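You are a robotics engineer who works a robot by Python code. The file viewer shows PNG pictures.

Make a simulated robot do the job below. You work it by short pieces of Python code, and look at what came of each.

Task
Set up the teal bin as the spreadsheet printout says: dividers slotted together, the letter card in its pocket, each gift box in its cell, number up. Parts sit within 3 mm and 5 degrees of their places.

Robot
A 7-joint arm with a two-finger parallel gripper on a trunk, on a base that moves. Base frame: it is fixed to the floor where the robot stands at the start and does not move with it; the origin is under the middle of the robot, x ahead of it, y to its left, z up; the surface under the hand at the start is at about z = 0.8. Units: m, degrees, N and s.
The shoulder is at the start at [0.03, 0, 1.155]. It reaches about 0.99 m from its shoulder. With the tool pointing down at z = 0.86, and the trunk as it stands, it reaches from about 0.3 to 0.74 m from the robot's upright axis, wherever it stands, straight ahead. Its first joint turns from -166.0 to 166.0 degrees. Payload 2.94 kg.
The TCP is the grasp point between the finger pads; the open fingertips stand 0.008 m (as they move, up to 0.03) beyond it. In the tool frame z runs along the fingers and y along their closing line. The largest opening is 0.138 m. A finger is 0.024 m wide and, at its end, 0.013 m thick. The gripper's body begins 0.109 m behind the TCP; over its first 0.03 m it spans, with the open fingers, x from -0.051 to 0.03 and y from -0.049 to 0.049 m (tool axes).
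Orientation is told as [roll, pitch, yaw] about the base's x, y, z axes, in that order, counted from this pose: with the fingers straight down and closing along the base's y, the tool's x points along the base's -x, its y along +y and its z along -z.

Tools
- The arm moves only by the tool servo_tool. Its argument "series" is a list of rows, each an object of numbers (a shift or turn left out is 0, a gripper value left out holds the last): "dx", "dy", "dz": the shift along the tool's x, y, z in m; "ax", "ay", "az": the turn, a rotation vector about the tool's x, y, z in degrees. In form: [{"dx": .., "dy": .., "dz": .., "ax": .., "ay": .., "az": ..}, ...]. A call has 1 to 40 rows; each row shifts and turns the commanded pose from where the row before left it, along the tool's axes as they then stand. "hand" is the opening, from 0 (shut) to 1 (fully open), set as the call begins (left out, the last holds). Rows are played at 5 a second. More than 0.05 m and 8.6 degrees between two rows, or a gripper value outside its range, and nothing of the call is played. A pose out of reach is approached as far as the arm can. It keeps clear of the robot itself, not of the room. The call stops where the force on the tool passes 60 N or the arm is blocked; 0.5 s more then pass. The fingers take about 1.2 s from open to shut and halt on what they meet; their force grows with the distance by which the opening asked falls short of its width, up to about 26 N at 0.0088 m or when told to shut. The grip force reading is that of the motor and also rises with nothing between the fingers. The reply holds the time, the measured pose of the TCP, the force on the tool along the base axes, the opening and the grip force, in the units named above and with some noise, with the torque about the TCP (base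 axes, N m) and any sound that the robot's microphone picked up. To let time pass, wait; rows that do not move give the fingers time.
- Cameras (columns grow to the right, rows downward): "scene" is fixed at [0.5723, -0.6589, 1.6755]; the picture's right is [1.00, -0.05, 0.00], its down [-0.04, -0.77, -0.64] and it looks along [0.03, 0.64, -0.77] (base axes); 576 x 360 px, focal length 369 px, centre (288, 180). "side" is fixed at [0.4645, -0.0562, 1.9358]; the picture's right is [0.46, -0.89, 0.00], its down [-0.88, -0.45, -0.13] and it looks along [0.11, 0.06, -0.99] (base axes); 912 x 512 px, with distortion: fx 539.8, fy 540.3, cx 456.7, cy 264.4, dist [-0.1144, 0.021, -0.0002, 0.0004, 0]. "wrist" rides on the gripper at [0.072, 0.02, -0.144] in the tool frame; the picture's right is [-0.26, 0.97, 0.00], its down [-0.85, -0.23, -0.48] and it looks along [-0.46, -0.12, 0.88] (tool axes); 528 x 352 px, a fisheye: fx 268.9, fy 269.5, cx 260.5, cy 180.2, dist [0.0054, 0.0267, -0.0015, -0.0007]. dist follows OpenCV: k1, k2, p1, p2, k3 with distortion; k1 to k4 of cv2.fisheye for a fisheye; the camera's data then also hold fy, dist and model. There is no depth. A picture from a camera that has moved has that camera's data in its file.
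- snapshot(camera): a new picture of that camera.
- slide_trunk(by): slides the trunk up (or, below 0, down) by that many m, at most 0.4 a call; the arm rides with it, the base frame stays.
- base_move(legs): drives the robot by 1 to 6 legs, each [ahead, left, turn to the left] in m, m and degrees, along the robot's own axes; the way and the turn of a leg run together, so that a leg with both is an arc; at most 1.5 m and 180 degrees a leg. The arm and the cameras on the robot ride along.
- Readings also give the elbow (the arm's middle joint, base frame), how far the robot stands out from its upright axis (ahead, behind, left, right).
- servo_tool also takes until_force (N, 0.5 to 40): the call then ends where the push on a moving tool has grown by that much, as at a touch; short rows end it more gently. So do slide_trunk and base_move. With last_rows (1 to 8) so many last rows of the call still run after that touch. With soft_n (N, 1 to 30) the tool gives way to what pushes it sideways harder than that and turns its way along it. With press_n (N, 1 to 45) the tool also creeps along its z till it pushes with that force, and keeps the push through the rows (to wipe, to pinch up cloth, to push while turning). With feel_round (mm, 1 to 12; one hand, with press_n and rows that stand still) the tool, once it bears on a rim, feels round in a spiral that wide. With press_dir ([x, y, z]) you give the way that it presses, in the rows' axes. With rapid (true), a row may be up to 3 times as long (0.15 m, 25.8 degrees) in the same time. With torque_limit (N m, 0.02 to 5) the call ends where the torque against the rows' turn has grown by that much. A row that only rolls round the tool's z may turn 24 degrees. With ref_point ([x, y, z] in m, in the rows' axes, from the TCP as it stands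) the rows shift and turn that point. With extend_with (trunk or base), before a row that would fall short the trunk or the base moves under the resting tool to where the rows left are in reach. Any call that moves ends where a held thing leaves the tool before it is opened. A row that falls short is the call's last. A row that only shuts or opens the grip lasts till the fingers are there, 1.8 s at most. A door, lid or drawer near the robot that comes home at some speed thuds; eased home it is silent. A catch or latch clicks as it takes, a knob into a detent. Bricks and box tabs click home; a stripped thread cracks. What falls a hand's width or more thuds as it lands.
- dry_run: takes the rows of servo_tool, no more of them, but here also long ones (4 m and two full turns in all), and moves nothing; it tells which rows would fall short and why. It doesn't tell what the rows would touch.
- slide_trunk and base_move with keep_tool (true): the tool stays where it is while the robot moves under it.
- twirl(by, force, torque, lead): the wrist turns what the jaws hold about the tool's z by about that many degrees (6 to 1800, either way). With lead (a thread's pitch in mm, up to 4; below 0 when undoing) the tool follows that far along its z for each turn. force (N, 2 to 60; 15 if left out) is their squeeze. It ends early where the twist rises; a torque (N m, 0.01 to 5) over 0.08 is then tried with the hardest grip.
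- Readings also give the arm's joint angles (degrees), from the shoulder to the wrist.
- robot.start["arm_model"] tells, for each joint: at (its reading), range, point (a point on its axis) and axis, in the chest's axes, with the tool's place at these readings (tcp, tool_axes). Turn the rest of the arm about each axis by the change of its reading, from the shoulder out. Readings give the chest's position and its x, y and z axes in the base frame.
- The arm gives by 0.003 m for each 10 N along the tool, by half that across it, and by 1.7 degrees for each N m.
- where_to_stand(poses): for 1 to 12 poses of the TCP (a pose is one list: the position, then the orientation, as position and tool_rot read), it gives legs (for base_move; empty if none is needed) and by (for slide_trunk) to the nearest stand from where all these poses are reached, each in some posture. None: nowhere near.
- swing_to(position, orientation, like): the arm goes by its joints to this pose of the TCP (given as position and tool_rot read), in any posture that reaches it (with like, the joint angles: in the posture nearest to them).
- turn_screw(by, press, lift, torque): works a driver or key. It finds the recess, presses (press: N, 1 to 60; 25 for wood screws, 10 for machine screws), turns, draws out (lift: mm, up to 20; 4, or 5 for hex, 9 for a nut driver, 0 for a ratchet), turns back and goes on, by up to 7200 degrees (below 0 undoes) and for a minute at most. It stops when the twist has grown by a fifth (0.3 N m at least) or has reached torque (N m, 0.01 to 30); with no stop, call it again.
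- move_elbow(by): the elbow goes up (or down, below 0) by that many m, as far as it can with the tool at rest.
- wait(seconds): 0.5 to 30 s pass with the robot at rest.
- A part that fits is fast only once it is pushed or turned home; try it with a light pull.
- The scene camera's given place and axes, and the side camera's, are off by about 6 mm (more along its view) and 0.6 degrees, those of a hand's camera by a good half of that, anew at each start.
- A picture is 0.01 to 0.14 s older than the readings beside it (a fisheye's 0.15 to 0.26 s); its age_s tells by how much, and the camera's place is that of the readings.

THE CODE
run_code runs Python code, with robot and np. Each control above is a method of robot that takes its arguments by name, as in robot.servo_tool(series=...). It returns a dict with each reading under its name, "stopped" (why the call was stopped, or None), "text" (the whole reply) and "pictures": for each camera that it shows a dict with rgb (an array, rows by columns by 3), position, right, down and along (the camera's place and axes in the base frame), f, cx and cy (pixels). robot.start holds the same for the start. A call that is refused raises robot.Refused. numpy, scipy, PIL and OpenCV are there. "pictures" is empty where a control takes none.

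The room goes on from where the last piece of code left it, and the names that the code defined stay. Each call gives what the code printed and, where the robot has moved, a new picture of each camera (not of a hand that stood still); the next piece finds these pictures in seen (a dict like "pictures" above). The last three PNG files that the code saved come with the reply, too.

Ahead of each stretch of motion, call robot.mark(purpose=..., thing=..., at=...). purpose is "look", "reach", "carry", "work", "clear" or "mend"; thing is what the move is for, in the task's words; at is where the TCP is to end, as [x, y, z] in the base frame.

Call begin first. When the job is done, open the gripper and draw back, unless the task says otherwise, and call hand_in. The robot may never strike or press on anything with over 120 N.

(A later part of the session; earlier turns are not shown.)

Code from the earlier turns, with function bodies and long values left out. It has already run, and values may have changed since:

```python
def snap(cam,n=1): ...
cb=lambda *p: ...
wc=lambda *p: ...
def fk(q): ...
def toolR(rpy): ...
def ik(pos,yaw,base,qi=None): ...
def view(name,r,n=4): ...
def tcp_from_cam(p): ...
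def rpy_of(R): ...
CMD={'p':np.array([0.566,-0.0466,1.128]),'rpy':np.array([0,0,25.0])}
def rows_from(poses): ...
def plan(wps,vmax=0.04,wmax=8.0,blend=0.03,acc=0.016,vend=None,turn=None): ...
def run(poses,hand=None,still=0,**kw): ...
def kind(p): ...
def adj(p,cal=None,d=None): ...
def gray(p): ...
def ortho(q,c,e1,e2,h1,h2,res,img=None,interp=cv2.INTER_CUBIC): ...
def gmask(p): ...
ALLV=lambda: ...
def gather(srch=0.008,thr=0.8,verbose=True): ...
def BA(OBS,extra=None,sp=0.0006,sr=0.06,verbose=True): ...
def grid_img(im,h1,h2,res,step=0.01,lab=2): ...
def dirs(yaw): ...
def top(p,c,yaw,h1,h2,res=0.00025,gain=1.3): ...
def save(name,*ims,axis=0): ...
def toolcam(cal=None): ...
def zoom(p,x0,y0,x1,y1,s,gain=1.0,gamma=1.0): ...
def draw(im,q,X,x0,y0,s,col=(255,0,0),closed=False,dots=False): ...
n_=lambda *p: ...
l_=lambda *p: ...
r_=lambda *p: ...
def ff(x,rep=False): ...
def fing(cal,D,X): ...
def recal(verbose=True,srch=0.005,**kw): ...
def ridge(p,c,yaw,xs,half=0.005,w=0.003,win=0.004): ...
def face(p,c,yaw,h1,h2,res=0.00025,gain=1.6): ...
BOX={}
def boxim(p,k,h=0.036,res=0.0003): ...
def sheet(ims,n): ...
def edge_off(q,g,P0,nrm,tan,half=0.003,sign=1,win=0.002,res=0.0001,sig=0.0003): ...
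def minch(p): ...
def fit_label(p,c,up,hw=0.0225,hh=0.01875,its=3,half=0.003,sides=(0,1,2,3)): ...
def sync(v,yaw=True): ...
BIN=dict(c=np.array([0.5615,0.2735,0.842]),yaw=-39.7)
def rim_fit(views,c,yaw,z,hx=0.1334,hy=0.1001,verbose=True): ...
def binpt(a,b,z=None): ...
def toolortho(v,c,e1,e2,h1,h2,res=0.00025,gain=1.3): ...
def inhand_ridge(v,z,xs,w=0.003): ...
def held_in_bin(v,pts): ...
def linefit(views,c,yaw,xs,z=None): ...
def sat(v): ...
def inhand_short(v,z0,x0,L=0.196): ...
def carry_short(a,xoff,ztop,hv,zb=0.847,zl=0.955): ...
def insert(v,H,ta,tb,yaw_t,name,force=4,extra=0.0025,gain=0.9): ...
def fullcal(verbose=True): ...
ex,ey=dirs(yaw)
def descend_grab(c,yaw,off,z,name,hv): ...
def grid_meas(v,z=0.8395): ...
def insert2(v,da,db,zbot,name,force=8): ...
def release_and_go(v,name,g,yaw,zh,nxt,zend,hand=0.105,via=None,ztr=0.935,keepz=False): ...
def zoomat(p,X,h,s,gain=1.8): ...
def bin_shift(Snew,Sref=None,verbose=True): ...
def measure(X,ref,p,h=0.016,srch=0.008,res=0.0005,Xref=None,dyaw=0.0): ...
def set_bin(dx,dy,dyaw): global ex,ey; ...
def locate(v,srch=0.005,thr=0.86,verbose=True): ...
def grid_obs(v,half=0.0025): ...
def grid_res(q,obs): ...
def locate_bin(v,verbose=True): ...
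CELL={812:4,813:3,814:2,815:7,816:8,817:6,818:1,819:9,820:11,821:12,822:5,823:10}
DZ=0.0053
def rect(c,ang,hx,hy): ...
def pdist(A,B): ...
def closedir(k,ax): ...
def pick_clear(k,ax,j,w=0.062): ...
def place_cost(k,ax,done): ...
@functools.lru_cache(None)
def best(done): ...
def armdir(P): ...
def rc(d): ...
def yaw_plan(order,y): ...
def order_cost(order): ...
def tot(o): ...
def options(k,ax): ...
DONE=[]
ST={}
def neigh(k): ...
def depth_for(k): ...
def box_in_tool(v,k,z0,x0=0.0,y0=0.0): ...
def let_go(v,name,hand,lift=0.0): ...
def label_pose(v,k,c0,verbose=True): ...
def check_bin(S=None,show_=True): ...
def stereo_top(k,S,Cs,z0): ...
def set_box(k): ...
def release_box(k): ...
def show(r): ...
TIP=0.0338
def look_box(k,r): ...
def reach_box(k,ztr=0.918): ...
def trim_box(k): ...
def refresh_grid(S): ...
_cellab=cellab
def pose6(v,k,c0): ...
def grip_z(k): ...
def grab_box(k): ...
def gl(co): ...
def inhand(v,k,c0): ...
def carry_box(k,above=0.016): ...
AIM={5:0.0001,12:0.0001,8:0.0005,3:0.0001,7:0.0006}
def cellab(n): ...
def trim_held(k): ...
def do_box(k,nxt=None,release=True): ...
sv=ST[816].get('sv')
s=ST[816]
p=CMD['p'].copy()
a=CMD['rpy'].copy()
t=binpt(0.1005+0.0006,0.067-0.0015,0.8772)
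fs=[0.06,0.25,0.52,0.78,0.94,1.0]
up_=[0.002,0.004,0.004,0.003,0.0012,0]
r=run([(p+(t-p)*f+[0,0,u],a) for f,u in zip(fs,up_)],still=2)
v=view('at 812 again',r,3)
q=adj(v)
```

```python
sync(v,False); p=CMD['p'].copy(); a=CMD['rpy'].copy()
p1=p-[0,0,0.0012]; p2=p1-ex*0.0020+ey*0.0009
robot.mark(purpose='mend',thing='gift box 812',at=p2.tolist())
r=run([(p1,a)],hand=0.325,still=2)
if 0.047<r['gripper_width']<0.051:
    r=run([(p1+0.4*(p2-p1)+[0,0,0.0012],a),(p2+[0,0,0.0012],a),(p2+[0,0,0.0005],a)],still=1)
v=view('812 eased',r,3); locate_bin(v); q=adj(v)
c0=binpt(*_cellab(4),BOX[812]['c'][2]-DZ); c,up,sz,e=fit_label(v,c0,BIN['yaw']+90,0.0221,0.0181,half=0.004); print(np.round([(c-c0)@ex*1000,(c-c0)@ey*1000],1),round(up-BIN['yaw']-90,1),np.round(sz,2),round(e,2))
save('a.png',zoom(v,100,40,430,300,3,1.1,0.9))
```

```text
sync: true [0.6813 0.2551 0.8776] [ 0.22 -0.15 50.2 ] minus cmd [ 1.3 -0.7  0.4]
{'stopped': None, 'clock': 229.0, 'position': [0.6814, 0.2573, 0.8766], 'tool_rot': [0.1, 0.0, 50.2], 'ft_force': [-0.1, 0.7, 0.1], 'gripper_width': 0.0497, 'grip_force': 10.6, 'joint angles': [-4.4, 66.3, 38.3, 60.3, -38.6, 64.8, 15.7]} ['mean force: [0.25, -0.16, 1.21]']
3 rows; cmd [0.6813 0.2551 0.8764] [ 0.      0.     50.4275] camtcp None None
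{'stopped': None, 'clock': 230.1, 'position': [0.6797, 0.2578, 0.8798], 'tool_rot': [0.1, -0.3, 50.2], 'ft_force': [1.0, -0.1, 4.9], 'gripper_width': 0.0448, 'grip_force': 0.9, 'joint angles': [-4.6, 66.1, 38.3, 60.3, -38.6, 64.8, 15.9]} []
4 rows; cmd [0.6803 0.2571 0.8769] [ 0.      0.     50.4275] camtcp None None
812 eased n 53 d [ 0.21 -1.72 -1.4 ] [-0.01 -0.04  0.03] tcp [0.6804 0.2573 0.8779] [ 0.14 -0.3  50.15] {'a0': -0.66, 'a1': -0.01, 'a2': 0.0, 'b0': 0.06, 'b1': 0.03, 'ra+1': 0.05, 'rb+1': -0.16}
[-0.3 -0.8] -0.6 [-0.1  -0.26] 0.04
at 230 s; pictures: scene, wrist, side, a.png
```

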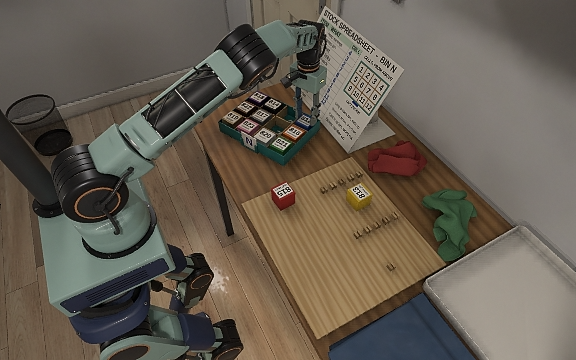

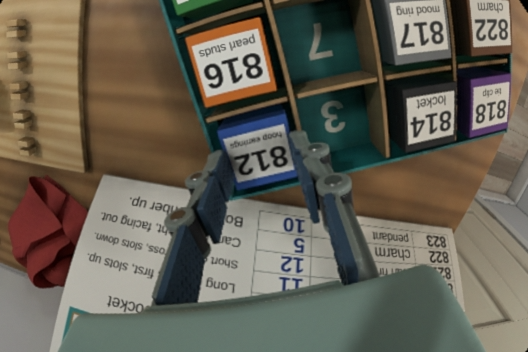

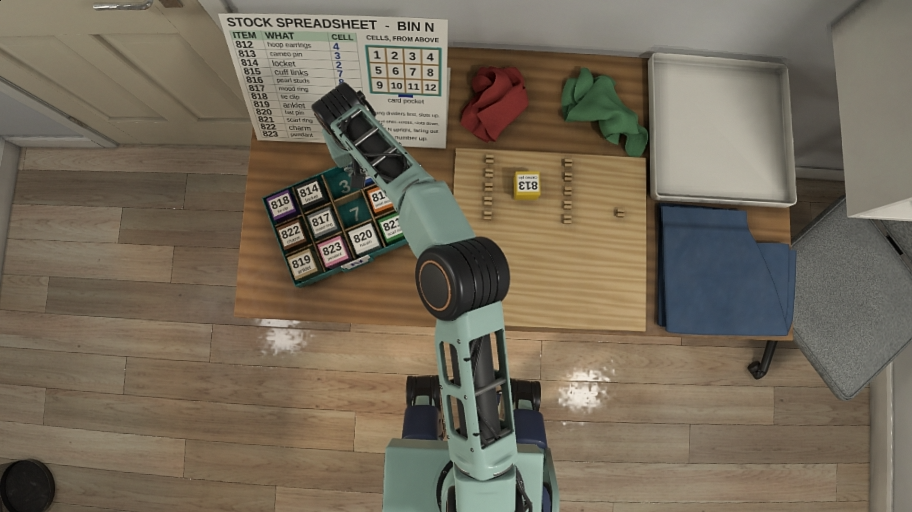

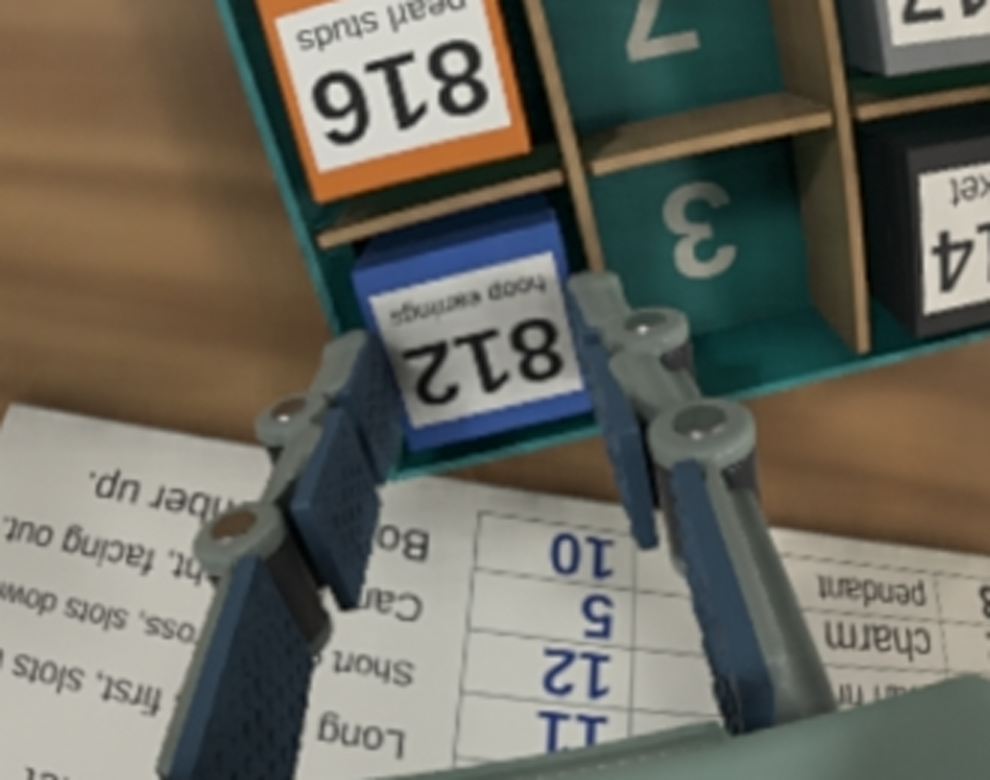

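```python
def grip_z(k):
    zo,nb=neigh(k); return float(min(zo+TIP+0.0015-(BOX[k]['c'][2]-DZ),0.0215))
p=CMD['p'].copy(); a=CMD['rpy'].copy()
robot.mark(purpose='clear',thing='gift box 812',at=(p+[0,0,0.012]).tolist())
r=run([(p+[0,0,0.004],a),(p+[0,0,0.012],a)])
v=reach_box(813); check_bin(); save('a.png',zoom(v,100,40,430,300,3,1.1,0.9))
```

```text
{'stopped': 'stopped in row 2: the held thing left the tool; the commanded pose is now the measured one', 'clock': 231.1, 'position': [0.68, 0.258, 0.8843], 'tool_rot': [0.1, -0.2, 50.2], 'ft_force': [0.6, -1.0, 0.8], 'gripper_width': 0.0445, 'grip_force': 0.0, 'joint angles': [-4.6, 65.6, 38.3, 60.3, -38.2, 65.3, 15.6]} ['stopped in row 2: the held thing left the tool; the commanded pose is now the measured one']
2 rows; cmd [0.6803 0.2571 0.8889] [ 0.      0.     50.4275] camtcp None None
{'stopped': None, 'clock': 234.8, 'position': [0.8016, -0.0496, 0.8703], 'tool_rot': [-0.3, -0.2, 118.0], 'ft_force': [0.3, 0.5, 0.1], 'gripper_width': 0.0645, 'grip_force': 0.1, 'joint angles': [37.2, 62.6, 49.2, 81.0, -50.9, 59.6, -70.5]} ['mean force: [0.19, -0.41, -0.1]']
17 rows; cmd [ 0.8028 -0.0496  0.8759] [  0.      0.    118.368] camtcp None None
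at 813 ['b813', 'b815'] rms 0.03 d [ 0.54 -1.68 -1.17] [-0.005 -0.042  0.076] tcp [ 0.8026 -0.0506  0.8692] [ -0.12  -0.28 118.15]
box in tool: model [-0.7 -0.5 14.8] label [-1.3 -0.6 16. ] -0.1 36 0.05 planned z 21.5
placed (da,db,turn,fit) {817: (0.9, -0.8, -0.4, 0.1), 814: (-1.0, -0.5, -1.3, 0.1), 820: (0.8, 0.6, -0.2, 0.06), 818: (1.3, 0.2, 0.5, 0.11), 823: (-0.6, -0.3, 0.3, 0.08), 819: (-0.6, -0.3, 0.1, 0.15), 812: (-0.2, -0.8, -0.9, 0.09), 822: (-0.5, -0.2, -0.9, 0.08), 821: (-0.6, -0.6, -0.3, 0.1), 816: (0.1, -1.2, -2.0, 0.16)}
grid {'a0': -0.6, 'a1': -0.4, 'a2': -0.4, 'b0': 0.1, 'b1': -0.0, 'ra+1': 0.4, 'rb+1': 0.3, 'rb-1': -0.4}
at 235 s; pictures: scene, wrist, side, b.png, a.png
```

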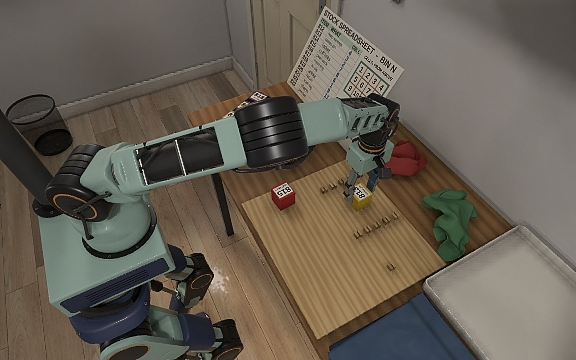

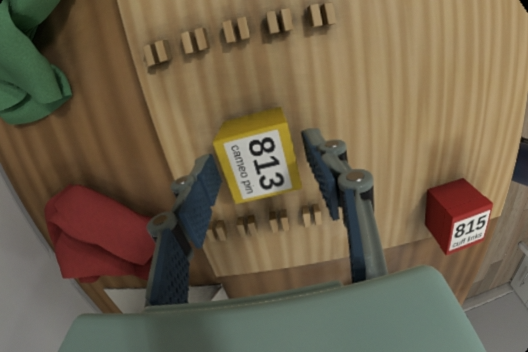

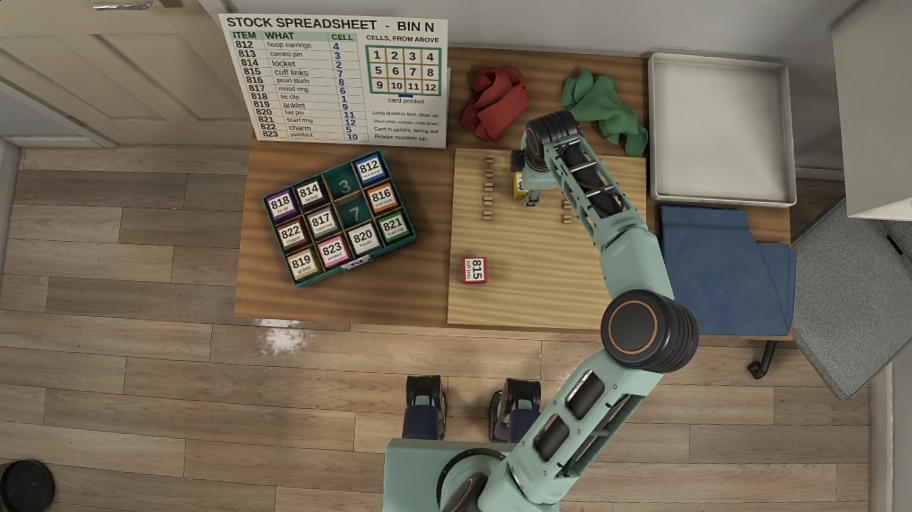

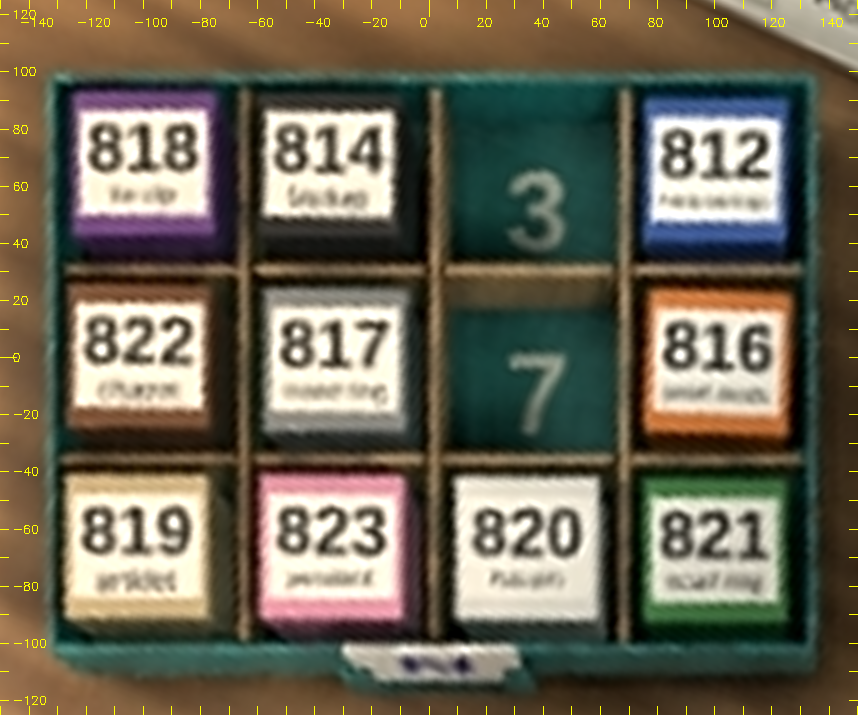

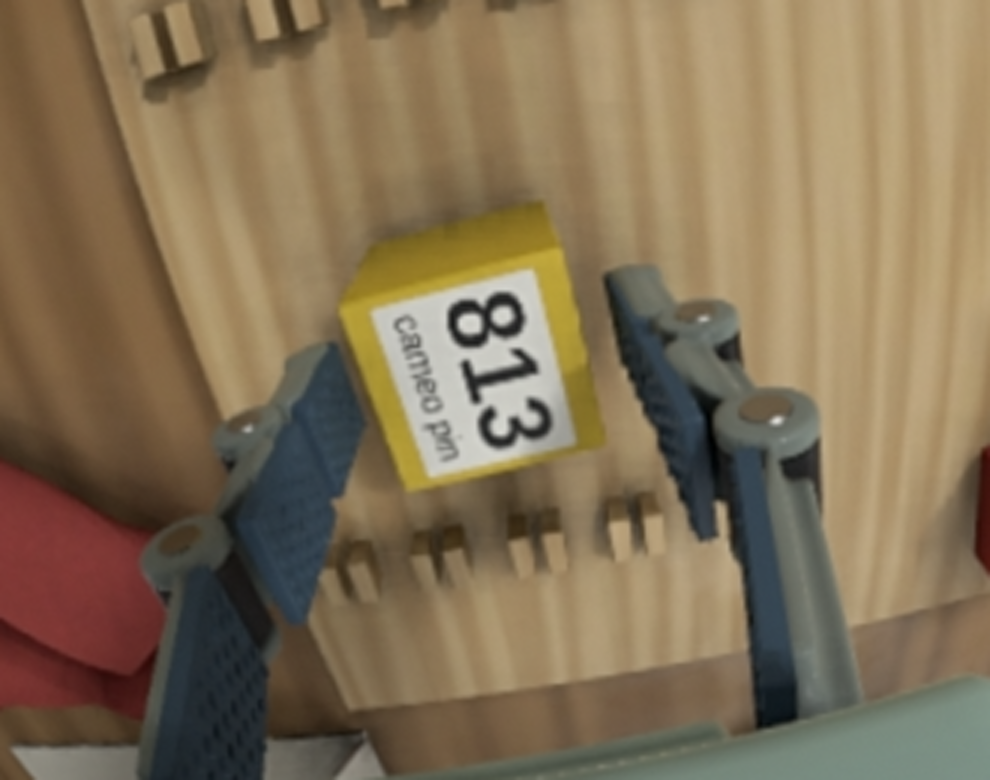

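```python
v=trim_box(813)
do_box(813,815)
```

```text
sync: true [ 0.8026 -0.0506  0.8692] [ -0.12  -0.28 118.15] minus cmd [-0.1 -1.  -6.7]
{'stopped': None, 'clock': 235.7, 'position': [0.804, -0.0458, 0.8764], 'tool_rot': [-0.3, -0.2, 118.0], 'ft_force': [-0.5, 0.1, 0.2], 'gripper_width': 0.0645, 'grip_force': 0.0, 'joint angles': [37.0, 62.2, 49.5, 80.6, -50.5, 60.3, -70.7]} ['mean force: [0.19, -0.09, 0.18]']
4 rows; cmd [ 0.8028 -0.0496  0.8759] [  0.      0.    118.368] camtcp None None
at 813 ['b813', 'b815'] rms 0.02 d [-0.28 -1.01 -1.52] [-0.004 -0.033  0.02 ] tcp [ 0.8037 -0.0483  0.8766] [ -0.19  -0.32 118.17]
box in tool: model [ 0.8  1.5 22.1] label [ 0.3  1.5 23.2] -0.1 36 0.07 planned z 21.5
{'stopped': None, 'clock': 236.9, 'position': [0.8039, -0.0458, 0.8766], 'tool_rot': [-0.2, -0.2, 118.0], 'ft_force': [-0.6, -0.1, -0.3], 'gripper_width': 0.0495, 'grip_force': 14.9, 'joint angles': [37.0, 62.2, 49.5, 80.6, -50.4, 60.4, -70.7]} ['mean force: [-0.15, -0.01, -0.02]']
1 rows; cmd [ 0.8028 -0.0496  0.8759] [  0.      0.    118.368] camtcp None None
held 813 ['b813', 'b815'] rms 0.22 d [-1.82 -1.02 -2.73] [-0.004 -0.003 -0.118] tcp [ 0.8021 -0.0483  0.8755] [ -0.13  -0.33 118.04]
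held: label [-0.  -0.4 24.3] 0.1 36 0.09
sync: true [ 0.8021 -0.0483  0.8755] [ -0.13  -0.33 118.04] minus cmd [-0.6  1.3 -0.4]
{'stopped': None, 'clock': 243.0, 'position': [0.6322, 0.2998, 0.8904], 'tool_rot': [0.4, 0.0, -39.9], 'ft_force': [-0.6, -0.3, 0.0], 'gripper_width': 0.0495, 'grip_force': 15.4, 'joint angles': [-17.9, 61.1, 20.8, 60.6, -20.7, 61.3, 103.3]} ['mean force: [0.28, 0.11, -0.17]']
30 rows; cmd [0.6296 0.2997 0.8877] [  0.       0.     -39.5725] camtcp None None
813 over cell n 59 d [ 1.41 -0.32 -1.33] [-0.01 -0.01  0.05] tcp [0.6324 0.2995 0.8895] [  0.46  -0.   -39.79] {'a0': -0.06, 'a1': 0.27, 'a2': -0.0, 'b0': 0.01, 'b1': -0.08, 'ra+1': -0.57, 'rb+1': 0.93}
in hand: grip (array([-0.3, -0.4, 25. ]), array([-0.4, -0.9, -0.1]), np.float64(0.029)) now (array([-0.2, -0.4, 25. ]), array([-0.4, -0.9, -0.1]), np.float64(0.027)) model [ 0.7 -0.2 22.6]
off cell centre [2.26 2.21] bottom z 818.6
sync: true [0.6324 0.2995 0.8895] [  0.46  -0.   -39.79] minus cmd [ 2.8 -0.2  1.8]
down 17.7 13.4
{'stopped': None, 'clock': 244.6, 'position': [0.6298, 0.299, 0.8786], 'tool_rot': [0.4, 0.0, -39.9], 'ft_force': [0.6, 0.2, 0.2], 'gripper_width': 0.0495, 'grip_force': 15.5, 'joint angles': [-18.1, 61.8, 20.5, 61.3, -20.7, 59.8, 103.7]} []
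7 rows; cmd [0.63   0.2993 0.8761] [  0.       0.     -39.5725] camtcp None None
813 set n 61 d [ 0.19  1.99 -1.41] [-0.02  0.    0.07] tcp [0.629  0.2994 0.8759] [  0.32   0.02 -39.79] {'a0': -0.02, 'a1': 0.16, 'a2': 0.09, 'b0': 0.03, 'b1': -0.17, 'ra+1': -1.33, 'rb+1': 0.55}
set: off centre [-0.3  -0.18] bottom z 805.04
{'stopped': None, 'clock': 245.2, 'position': [0.6296, 0.299, 0.8786], 'tool_rot': [0.4, 0.0, -39.9], 'ft_force': [0.4, 0.9, -0.2], 'gripper_width': 0.0584, 'grip_force': 0.0, 'joint angles': [-18.1, 61.8, 20.5, 61.3, -20.7, 59.8, 103.7]} ['mean force: [-0.41, 0.42, 0.19]']
1 rows; cmd [0.6295 0.2994 0.8761] [  0.       0.     -39.5725] camtcp None None
{'stopped': None, 'clock': 248.5, 'position': [0.5878, -0.0332, 0.8803], 'tool_rot': [0.0, 0.2, -60.4], 'ft_force': [-0.3, 0.2, -0.3], 'gripper_width': 0.0644, 'grip_force': 0.1, 'joint angles': [10.6, 30.3, 15.8, 124.0, -16.7, 27.8, 103.5]} ['mean force: [0.32, -0.19, -0.4]']
16 rows; cmd [ 0.5916 -0.034   0.8793] [  0.       0.     -60.4414] camtcp None None
at 815 ['b815'] rms 0.00 d [ 0.05  0.22 -0.09] [ 0. -0.  0.] tcp [ 0.5886 -0.034   0.8789] [  0.05   0.17 -60.4 ]
box in tool: model [-1.5  2.6 21. ] label [-1.8  2.4 21.4] 0.1 36 0.04 planned z 21.5
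placed (da,db,turn,fit) {817: (0.9, -0.8, -0.4, 0.11), 814: (-1.0, -0.5, -1.3, 0.09), 820: (0.8, 0.6, -0.0, 0.07), 818: (1.3, 0.2, 0.4, 0.11), 823: (-0.6, -0.3, 0.3, 0.08), 819: (-0.6, -0.3, 0.2, 0.14), 812: (-0.2, -0.8, -0.9, 0.1), 822: (-0.5, -0.2, -0.9, 0.09), 821: (-0.6, -0.6, -0.3, 0.1), 816: (0.1, -1.2, -2.0, 0.17), 813: (-0.4, -0.9, 0.1, 0.1)}
grid {'a0': -0.6, 'a1': -0.4, 'a2': -0.1, 'b0': 0.1, 'b1': -0.0, 'ra+1': 0.4, 'rb+1': 0.2, 'rb-1': -0.5}
at 249 s; pictures: scene, wrist, side, c.png, b.png, a.png
```

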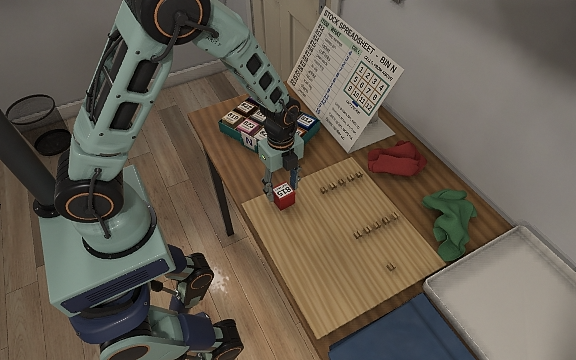

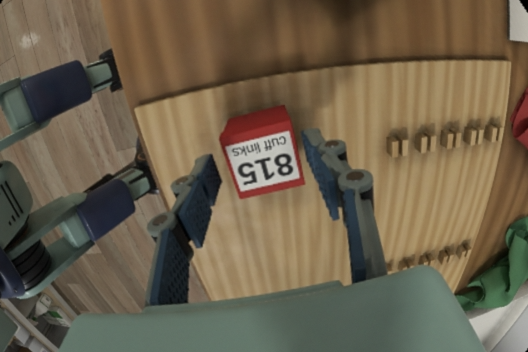

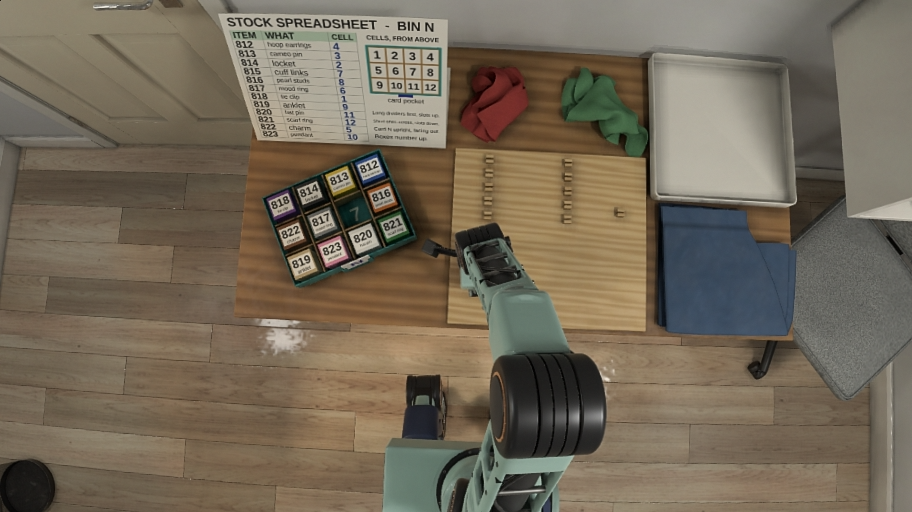

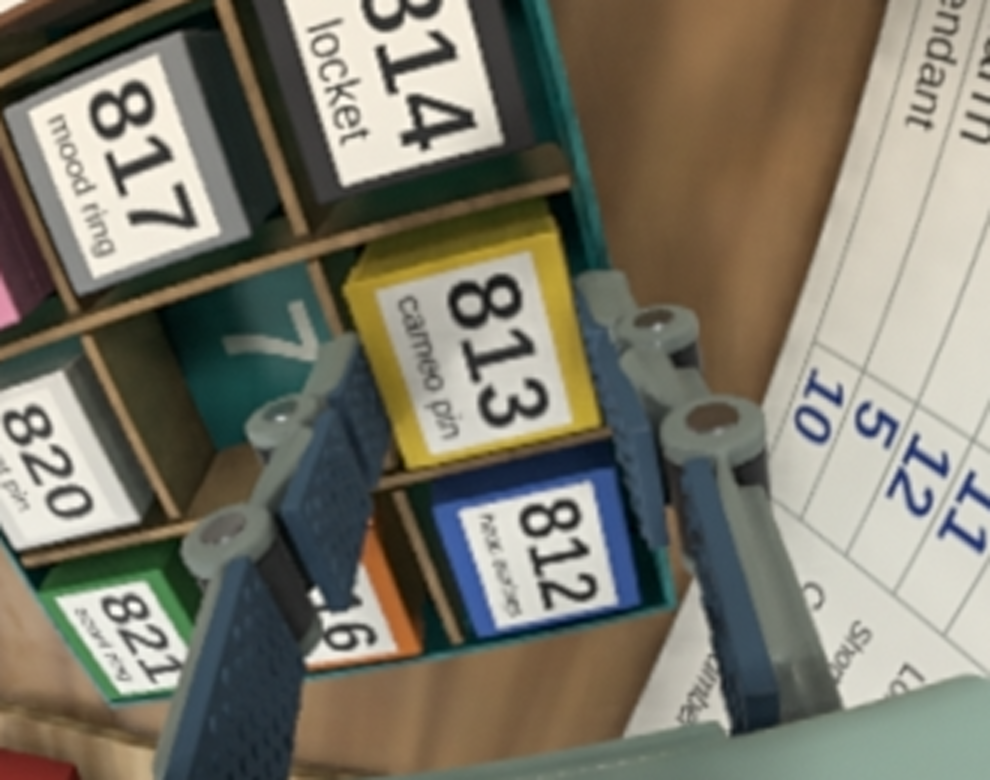

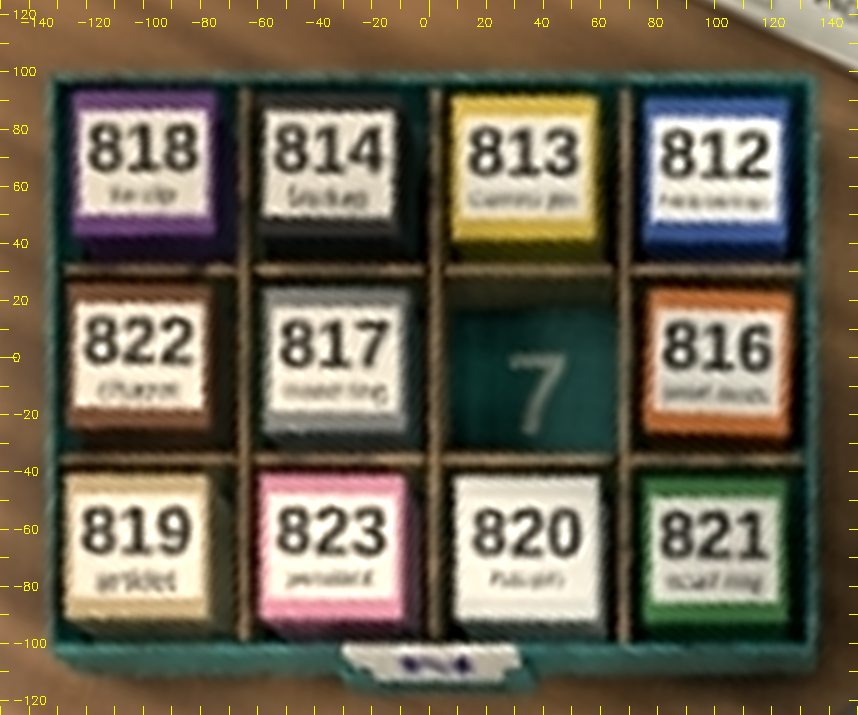

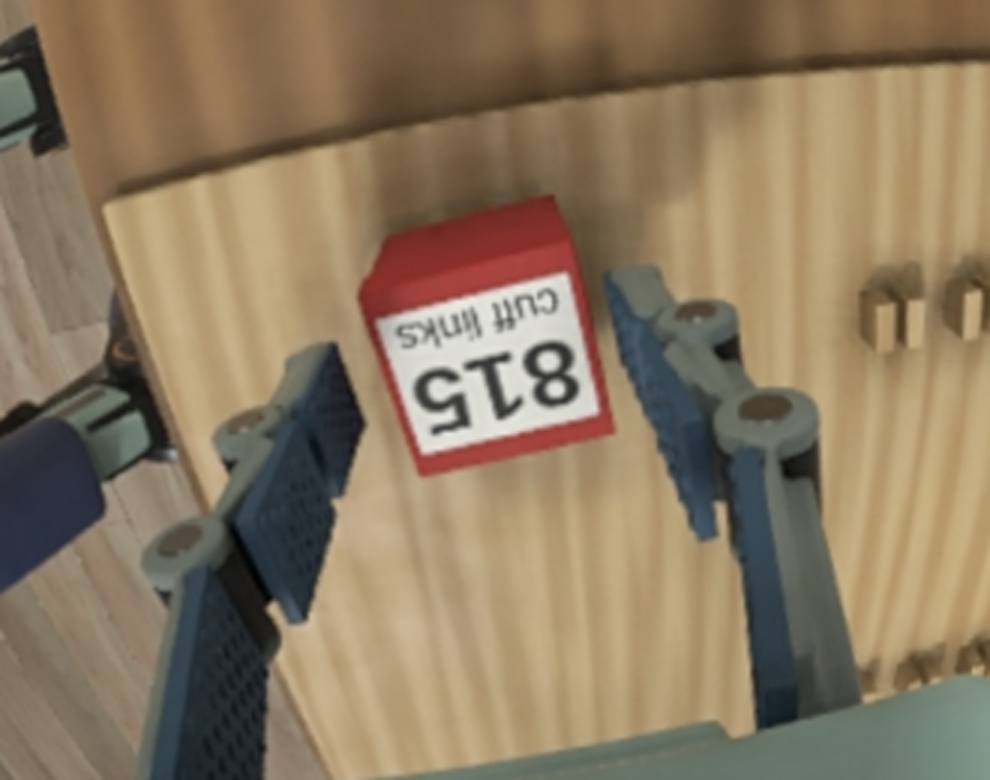

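```python
AIM[7]=0.0008
do_box(815,None,release=False)
sv=ST[815].get('sv')
if sv is not None:
    for k in (817,816,820,813):
        try:
            c0=binpt(*_cellab(CELL[k]),BOX[k]['c'][2]-DZ); c,up,sz,e=fit_label(sv,c0,BIN['yaw']+90,0.0221,0.0181,half=0.004); print(k,np.round([(c-c0)@ex*1000,(c-c0)@ey*1000],1),np.round(sz,2),round(e,2))
        except Exception as e: print(k,e)
    save('b.png',top(sv,binpt(0.0335,0,0.8475),BIN['yaw'],0.10,0.06,0.0002,1.3))
```

```text
{'stopped': None, 'clock': 249.7, 'position': [0.5878, -0.0332, 0.8806], 'tool_rot': [0.0, 0.2, -61.0], 'ft_force': [-0.3, 0.2, -1.2], 'gripper_width': 0.0493, 'grip_force': 15.5, 'joint angles': [10.5, 30.2, 15.7, 124.1, -16.6, 27.7, 103.9]} ['mean force: [0.02, 0.07, 0.23]']
1 rows; cmd [ 0.5916 -0.034   0.8793] [  0.       0.     -60.4414] camtcp None None
held 815 ['b815'] rms 0.01 d [ 1.69  0.8  -0.17] [ 0.002 -0.004  0.   ] tcp [ 0.5906 -0.0322  0.88  ] [  0.04   0.18 -60.92]
held: label [-2.7 -0.4 23.4] 0.1 36 0.2
sync: true [ 0.5906 -0.0322  0.88  ] [  0.04   0.18 -60.92] minus cmd [-0.9  1.8  0.7]
{'stopped': None, 'clock': 254.6, 'position': [0.5854, 0.2478, 0.8888], 'tool_rot': [0.2, -0.4, 49.9], 'ft_force': [0.5, 0.6, 0.0], 'gripper_width': 0.0493, 'grip_force': 15.8, 'joint angles': [-4.1, 55.6, 39.7, 82.8, -39.4, 55.6, 29.0]} ['mean force: [0.33, 0.01, -0.66]']
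24 rows; cmd [0.5855 0.2467 0.8897] [ 0.      0.     50.4275] camtcp None None
815 over cell n 66 d [-0.13 -1.44 -2.12] [-0.01 -0.02  0.01] tcp [0.5853 0.2462 0.8878] [ 0.21 -0.54 49.96] {'a0': -0.15, 'a1': -0.05, 'a2': 0.43, 'b0': 0.03, 'b1': -0.08, 'ra+1': 0.01, 'rb+1': -0.64, 'rb-1': 0.15}
in hand: grip (array([-2.9, -0.4, 23.8]), array([-0.5, -2.3, -0.2]), np.float64(0.037)) now (array([-2.9, -0.4, 23.8]), array([-0.5, -2.3, -0.2]), np.float64(0.041)) model [-1.7 -0.2 21.2]
off cell centre [-0.05  0.17] bottom z 814.87
sync: true [0.5853 0.2462 0.8878] [ 0.21 -0.54 49.96] minus cmd [-0.2 -0.5 -1.9]
down 14.0 14.2
{'stopped': None, 'clock': 256.2, 'position': [0.5849, 0.2468, 0.8773], 'tool_rot': [0.2, -0.4, 49.9], 'ft_force': [0.2, -1.0, -1.0], 'gripper_width': 0.0493, 'grip_force': 15.3, 'joint angles': [-4.4, 56.6, 38.9, 83.0, -39.9, 54.3, 29.3]} []
7 rows; cmd [0.5853 0.2461 0.8738] [ 0.      0.     50.4275] camtcp None None
815 set n 61 d [-0.52 -2.88 -1.83] [-0.02 -0.02  0.04] tcp [0.585  0.2452 0.8752] [ 0.22 -0.53 49.95] {'a0': -0.1, 'a1': 0.04, 'a2': 0.27, 'b0': 0.01, 'b1': -0.02, 'ra+1': -0.06, 'rb+1': -1.16, 'rb-1': 0.15}
set: off centre [ 0.34 -0.82] bottom z 802.26
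817 [-0.9 -1.1] [-0.14  0.35] 0.04
816 [ 0.3 -1.5] [-0.08 -0.17] 0.05
820 [0.9 0.9] [-0.23  2.01] 0.02
813 [ 0.  -1.8] [-0.09 -0.24] 0.03
at 256 s; pictures: scene, wrist, side, c.png, b.png
```

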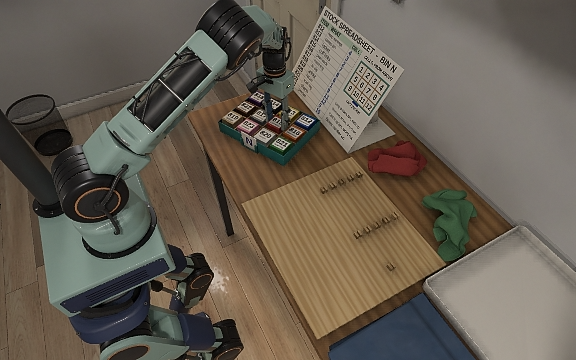

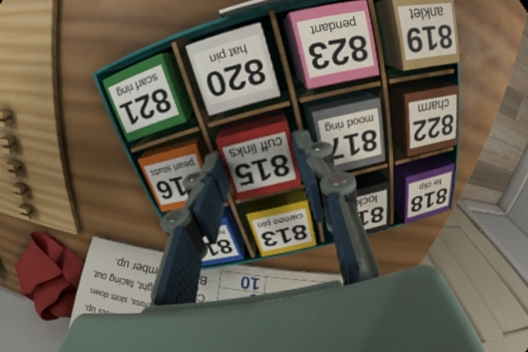

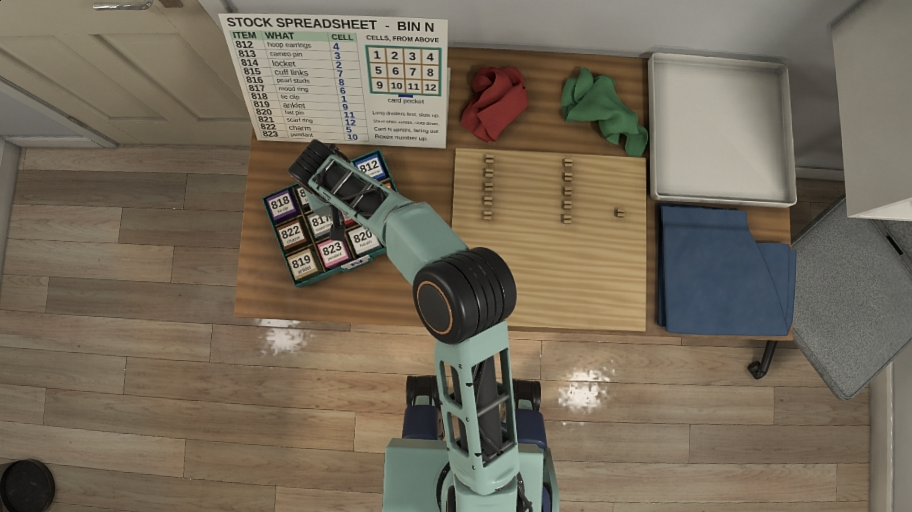

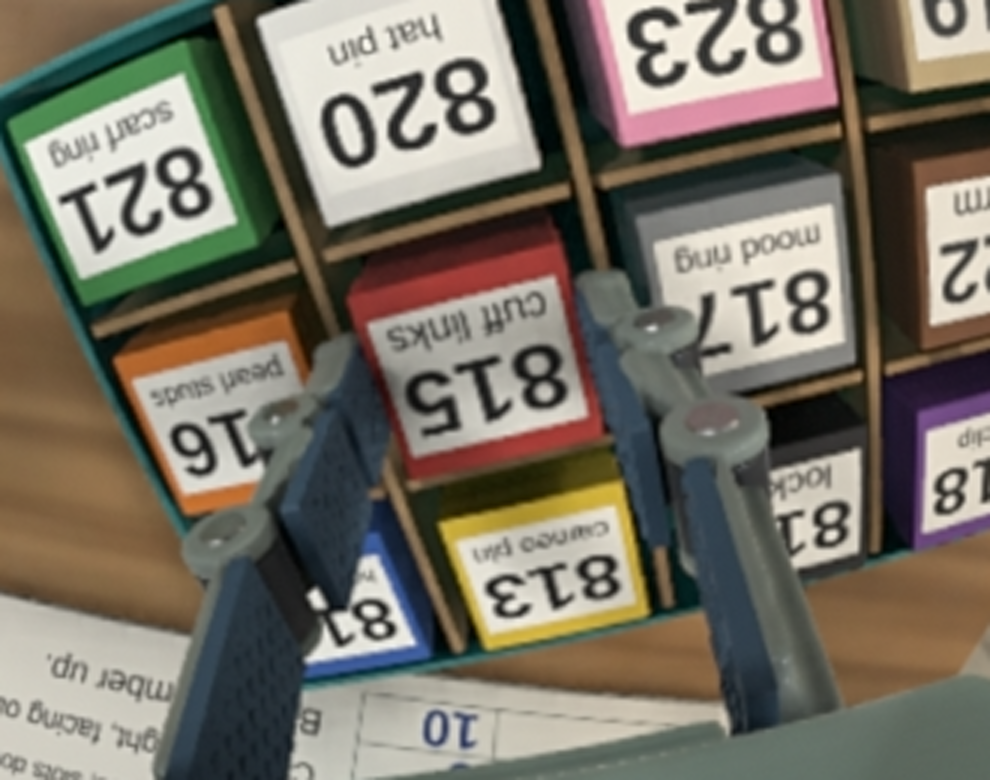

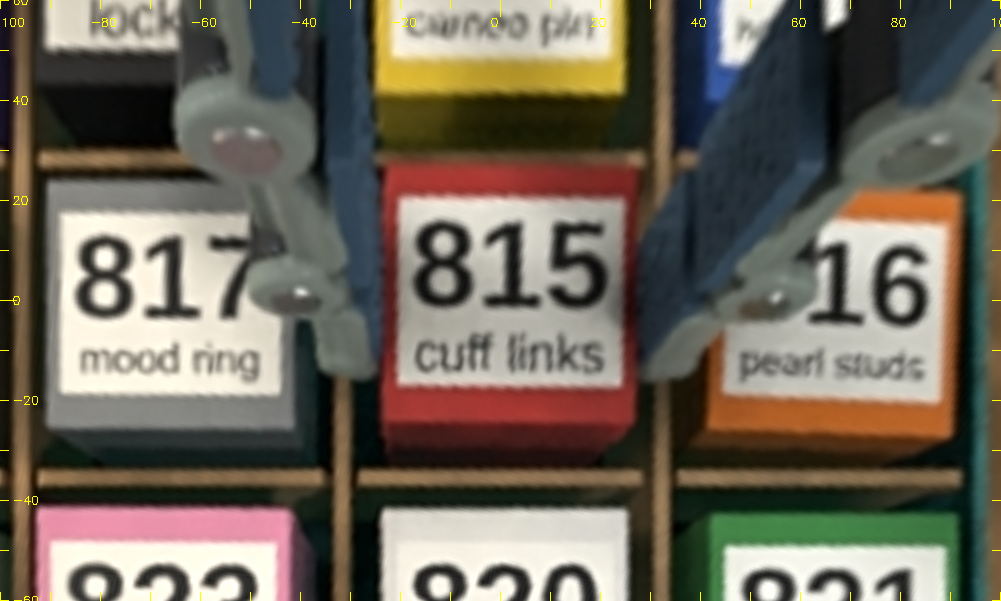

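```python
release_box(815)
p=CMD['p'].copy(); y=CMD['rpy'][2]; t=[0.60,-0.04,1.0]
robot.mark(purpose='clear',thing='teal bin',at=t)
r=run(plan([[p[0],p[1],0.96,y],t+[y]],vmax=0.044,blend=[0.04],acc=0.011,vend=0.003),hand=1.0,still=1)
AIM={}
S=snap('side',8); S['name']='chk'; check_bin(S); bin_shift(S)
Cs=snap('scene',8)
print({k:(round(BOX[k]['c'][2]-DZ,4),stereo_top(k,S,[Cs],BOX[k]['c'][2]-DZ)) for k in sorted(DONE)})
save('a.png',zoom(Cs,205,75,335,175,8,1.3,0.8))
save('c.png',zoom(S,210,5,460,160,4.5,1.1,0.9))
```

```text
{'stopped': None, 'clock': 257.6, 'position': [0.5843, 0.2468, 0.8897], 'tool_rot': [-0.1, 0.0, 49.9], 'ft_force': [-0.9, 0.7, 0.1], 'gripper_width': 0.0544, 'grip_force': 0.1, 'joint angles': [-4.5, 55.5, 39.3, 82.4, -39.0, 56.2, 28.7]} []
4 rows; cmd [0.5852 0.2456 0.8878] [ 0.      0.     50.4275] camtcp None None
{'stopped': None, 'clock': 260.5, 'position': [0.5972, -0.0392, 1.0], 'tool_rot': [0.1, -0.1, 49.9], 'ft_force': [0.1, -0.4, 0.0], 'gripper_width': 0.138, 'grip_force': 0.0, 'joint angles': [44.2, 22.4, 53.7, 119.8, -23.7, 49.0, -1.5]} []
14 rows; cmd [ 0.6  -0.04  1.  ] [ 0.      0.     50.4275] camtcp None None
placed (da,db,turn,fit) {817: (1.0, -0.8, -0.5, 0.12), 814: (-1.0, -0.5, -1.3, 0.09), 820: (0.8, 0.5, -0.2, 0.07), 818: (1.3, 0.2, 0.4, 0.1), 823: (-0.6, -0.3, 0.3, 0.07), 819: (-0.5, -0.3, 0.2, 0.14), 812: (-0.2, -0.8, -0.9, 0.11), 822: (-0.4, -0.2, -0.9, 0.09), 821: (-0.5, -0.6, -0.4, 0.12), 816: (0.6, -1.2, -2.0, 0.15), 813: (-0.3, -0.9, 0.1, 0.08), 815: (1.7, -1.4, -0.6, 0.09)}
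grid {'a0': -0.6, 'a1': -0.5, 'a2': -0.1, 'b0': 0.1, 'b1': -0.0, 'ra+1': 0.3, 'rb+1': 0.3, 'rb-1': -0.5}
rim shift [-0.9  -1.05] -0.1 digits 0 None
{812: (np.float64(0.8469), None), 813: (np.float64(0.8491), None), 814: (np.float64(0.8509), None), 815: (np.float64(0.8525), None), 816: (np.float64(0.8469), None), 817: (np.float64(0.8486), None), 818: (np.float64(0.851), (0.8503, 0.82)), 819: (np.float64(0.8535), (0.8521, 0.82)), 820: (np.float64(0.8466), None), 821: (np.float64(0.8487), (0.8485, 0.81)), 822: (np.float64(0.8508), (0.8501, 0.76)), 823: (np.float64(0.8532), None)}
at 261 s; pictures: scene, wrist, side, b.png, a.png, c.png
```

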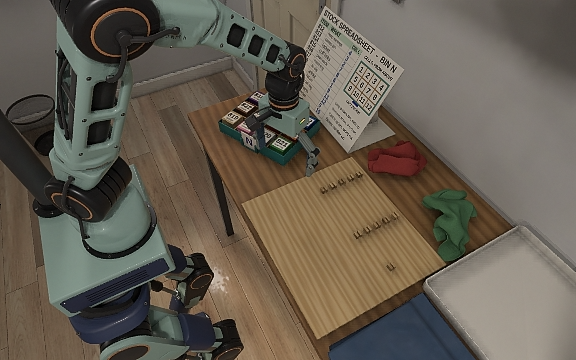

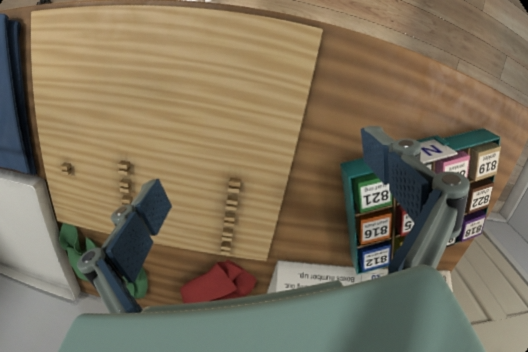

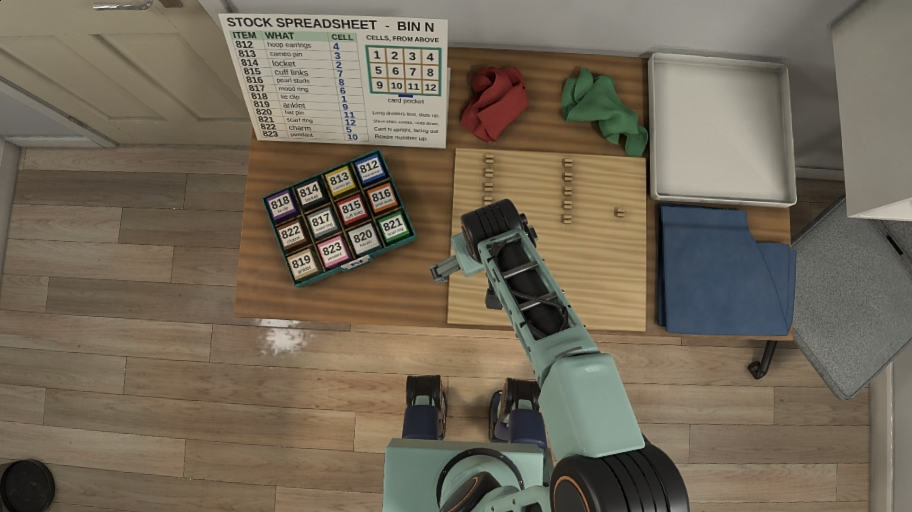

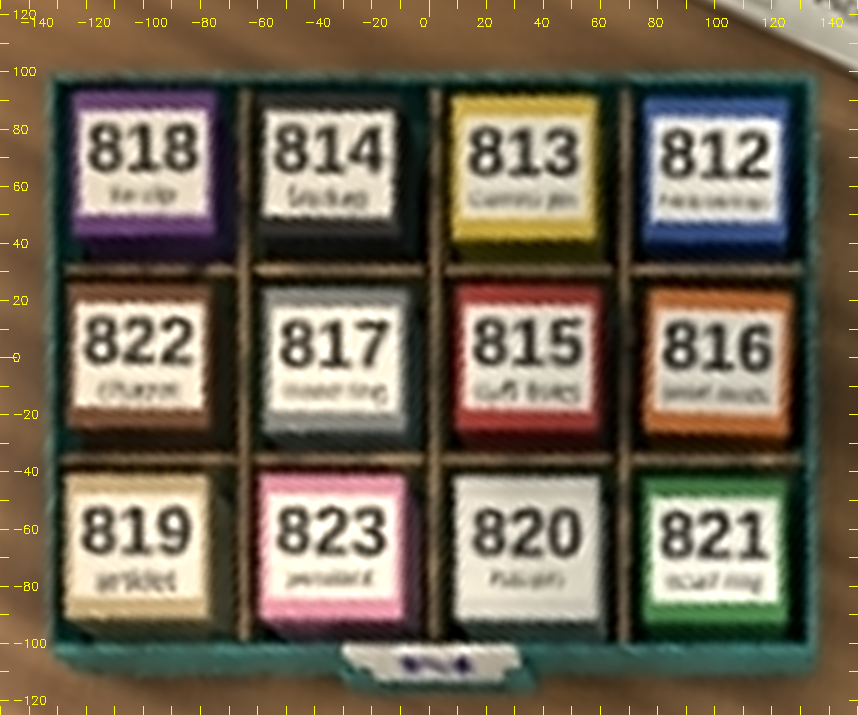

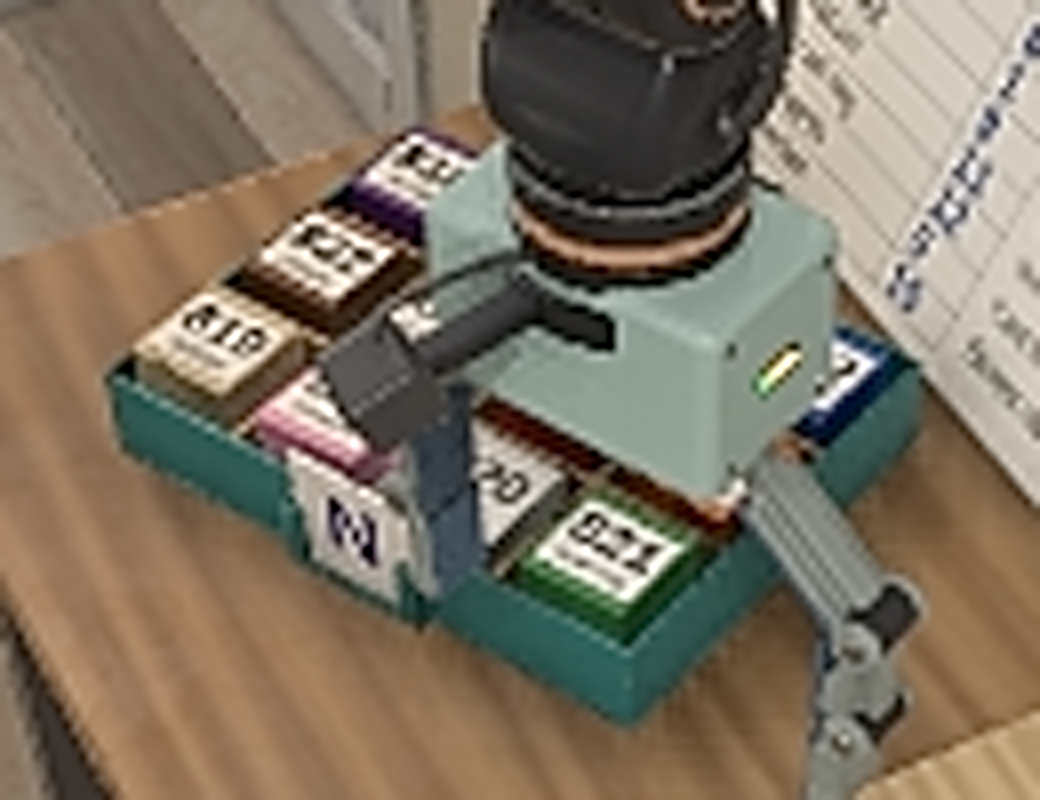

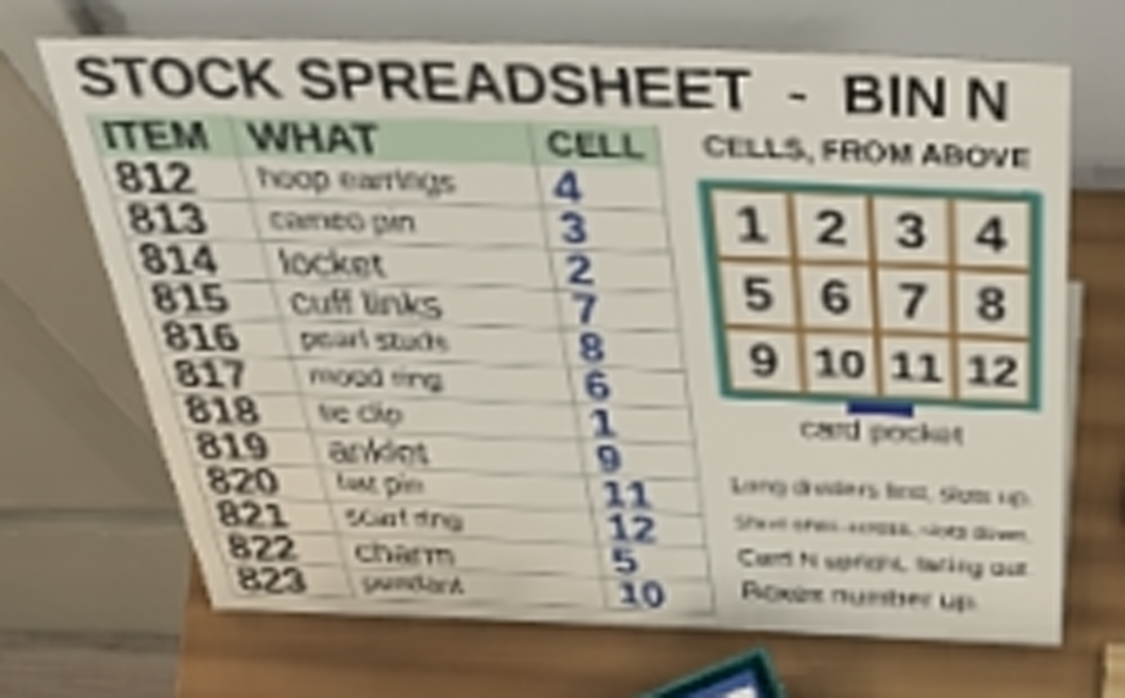

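Request:
hand_in()

```text
Handed in.
```

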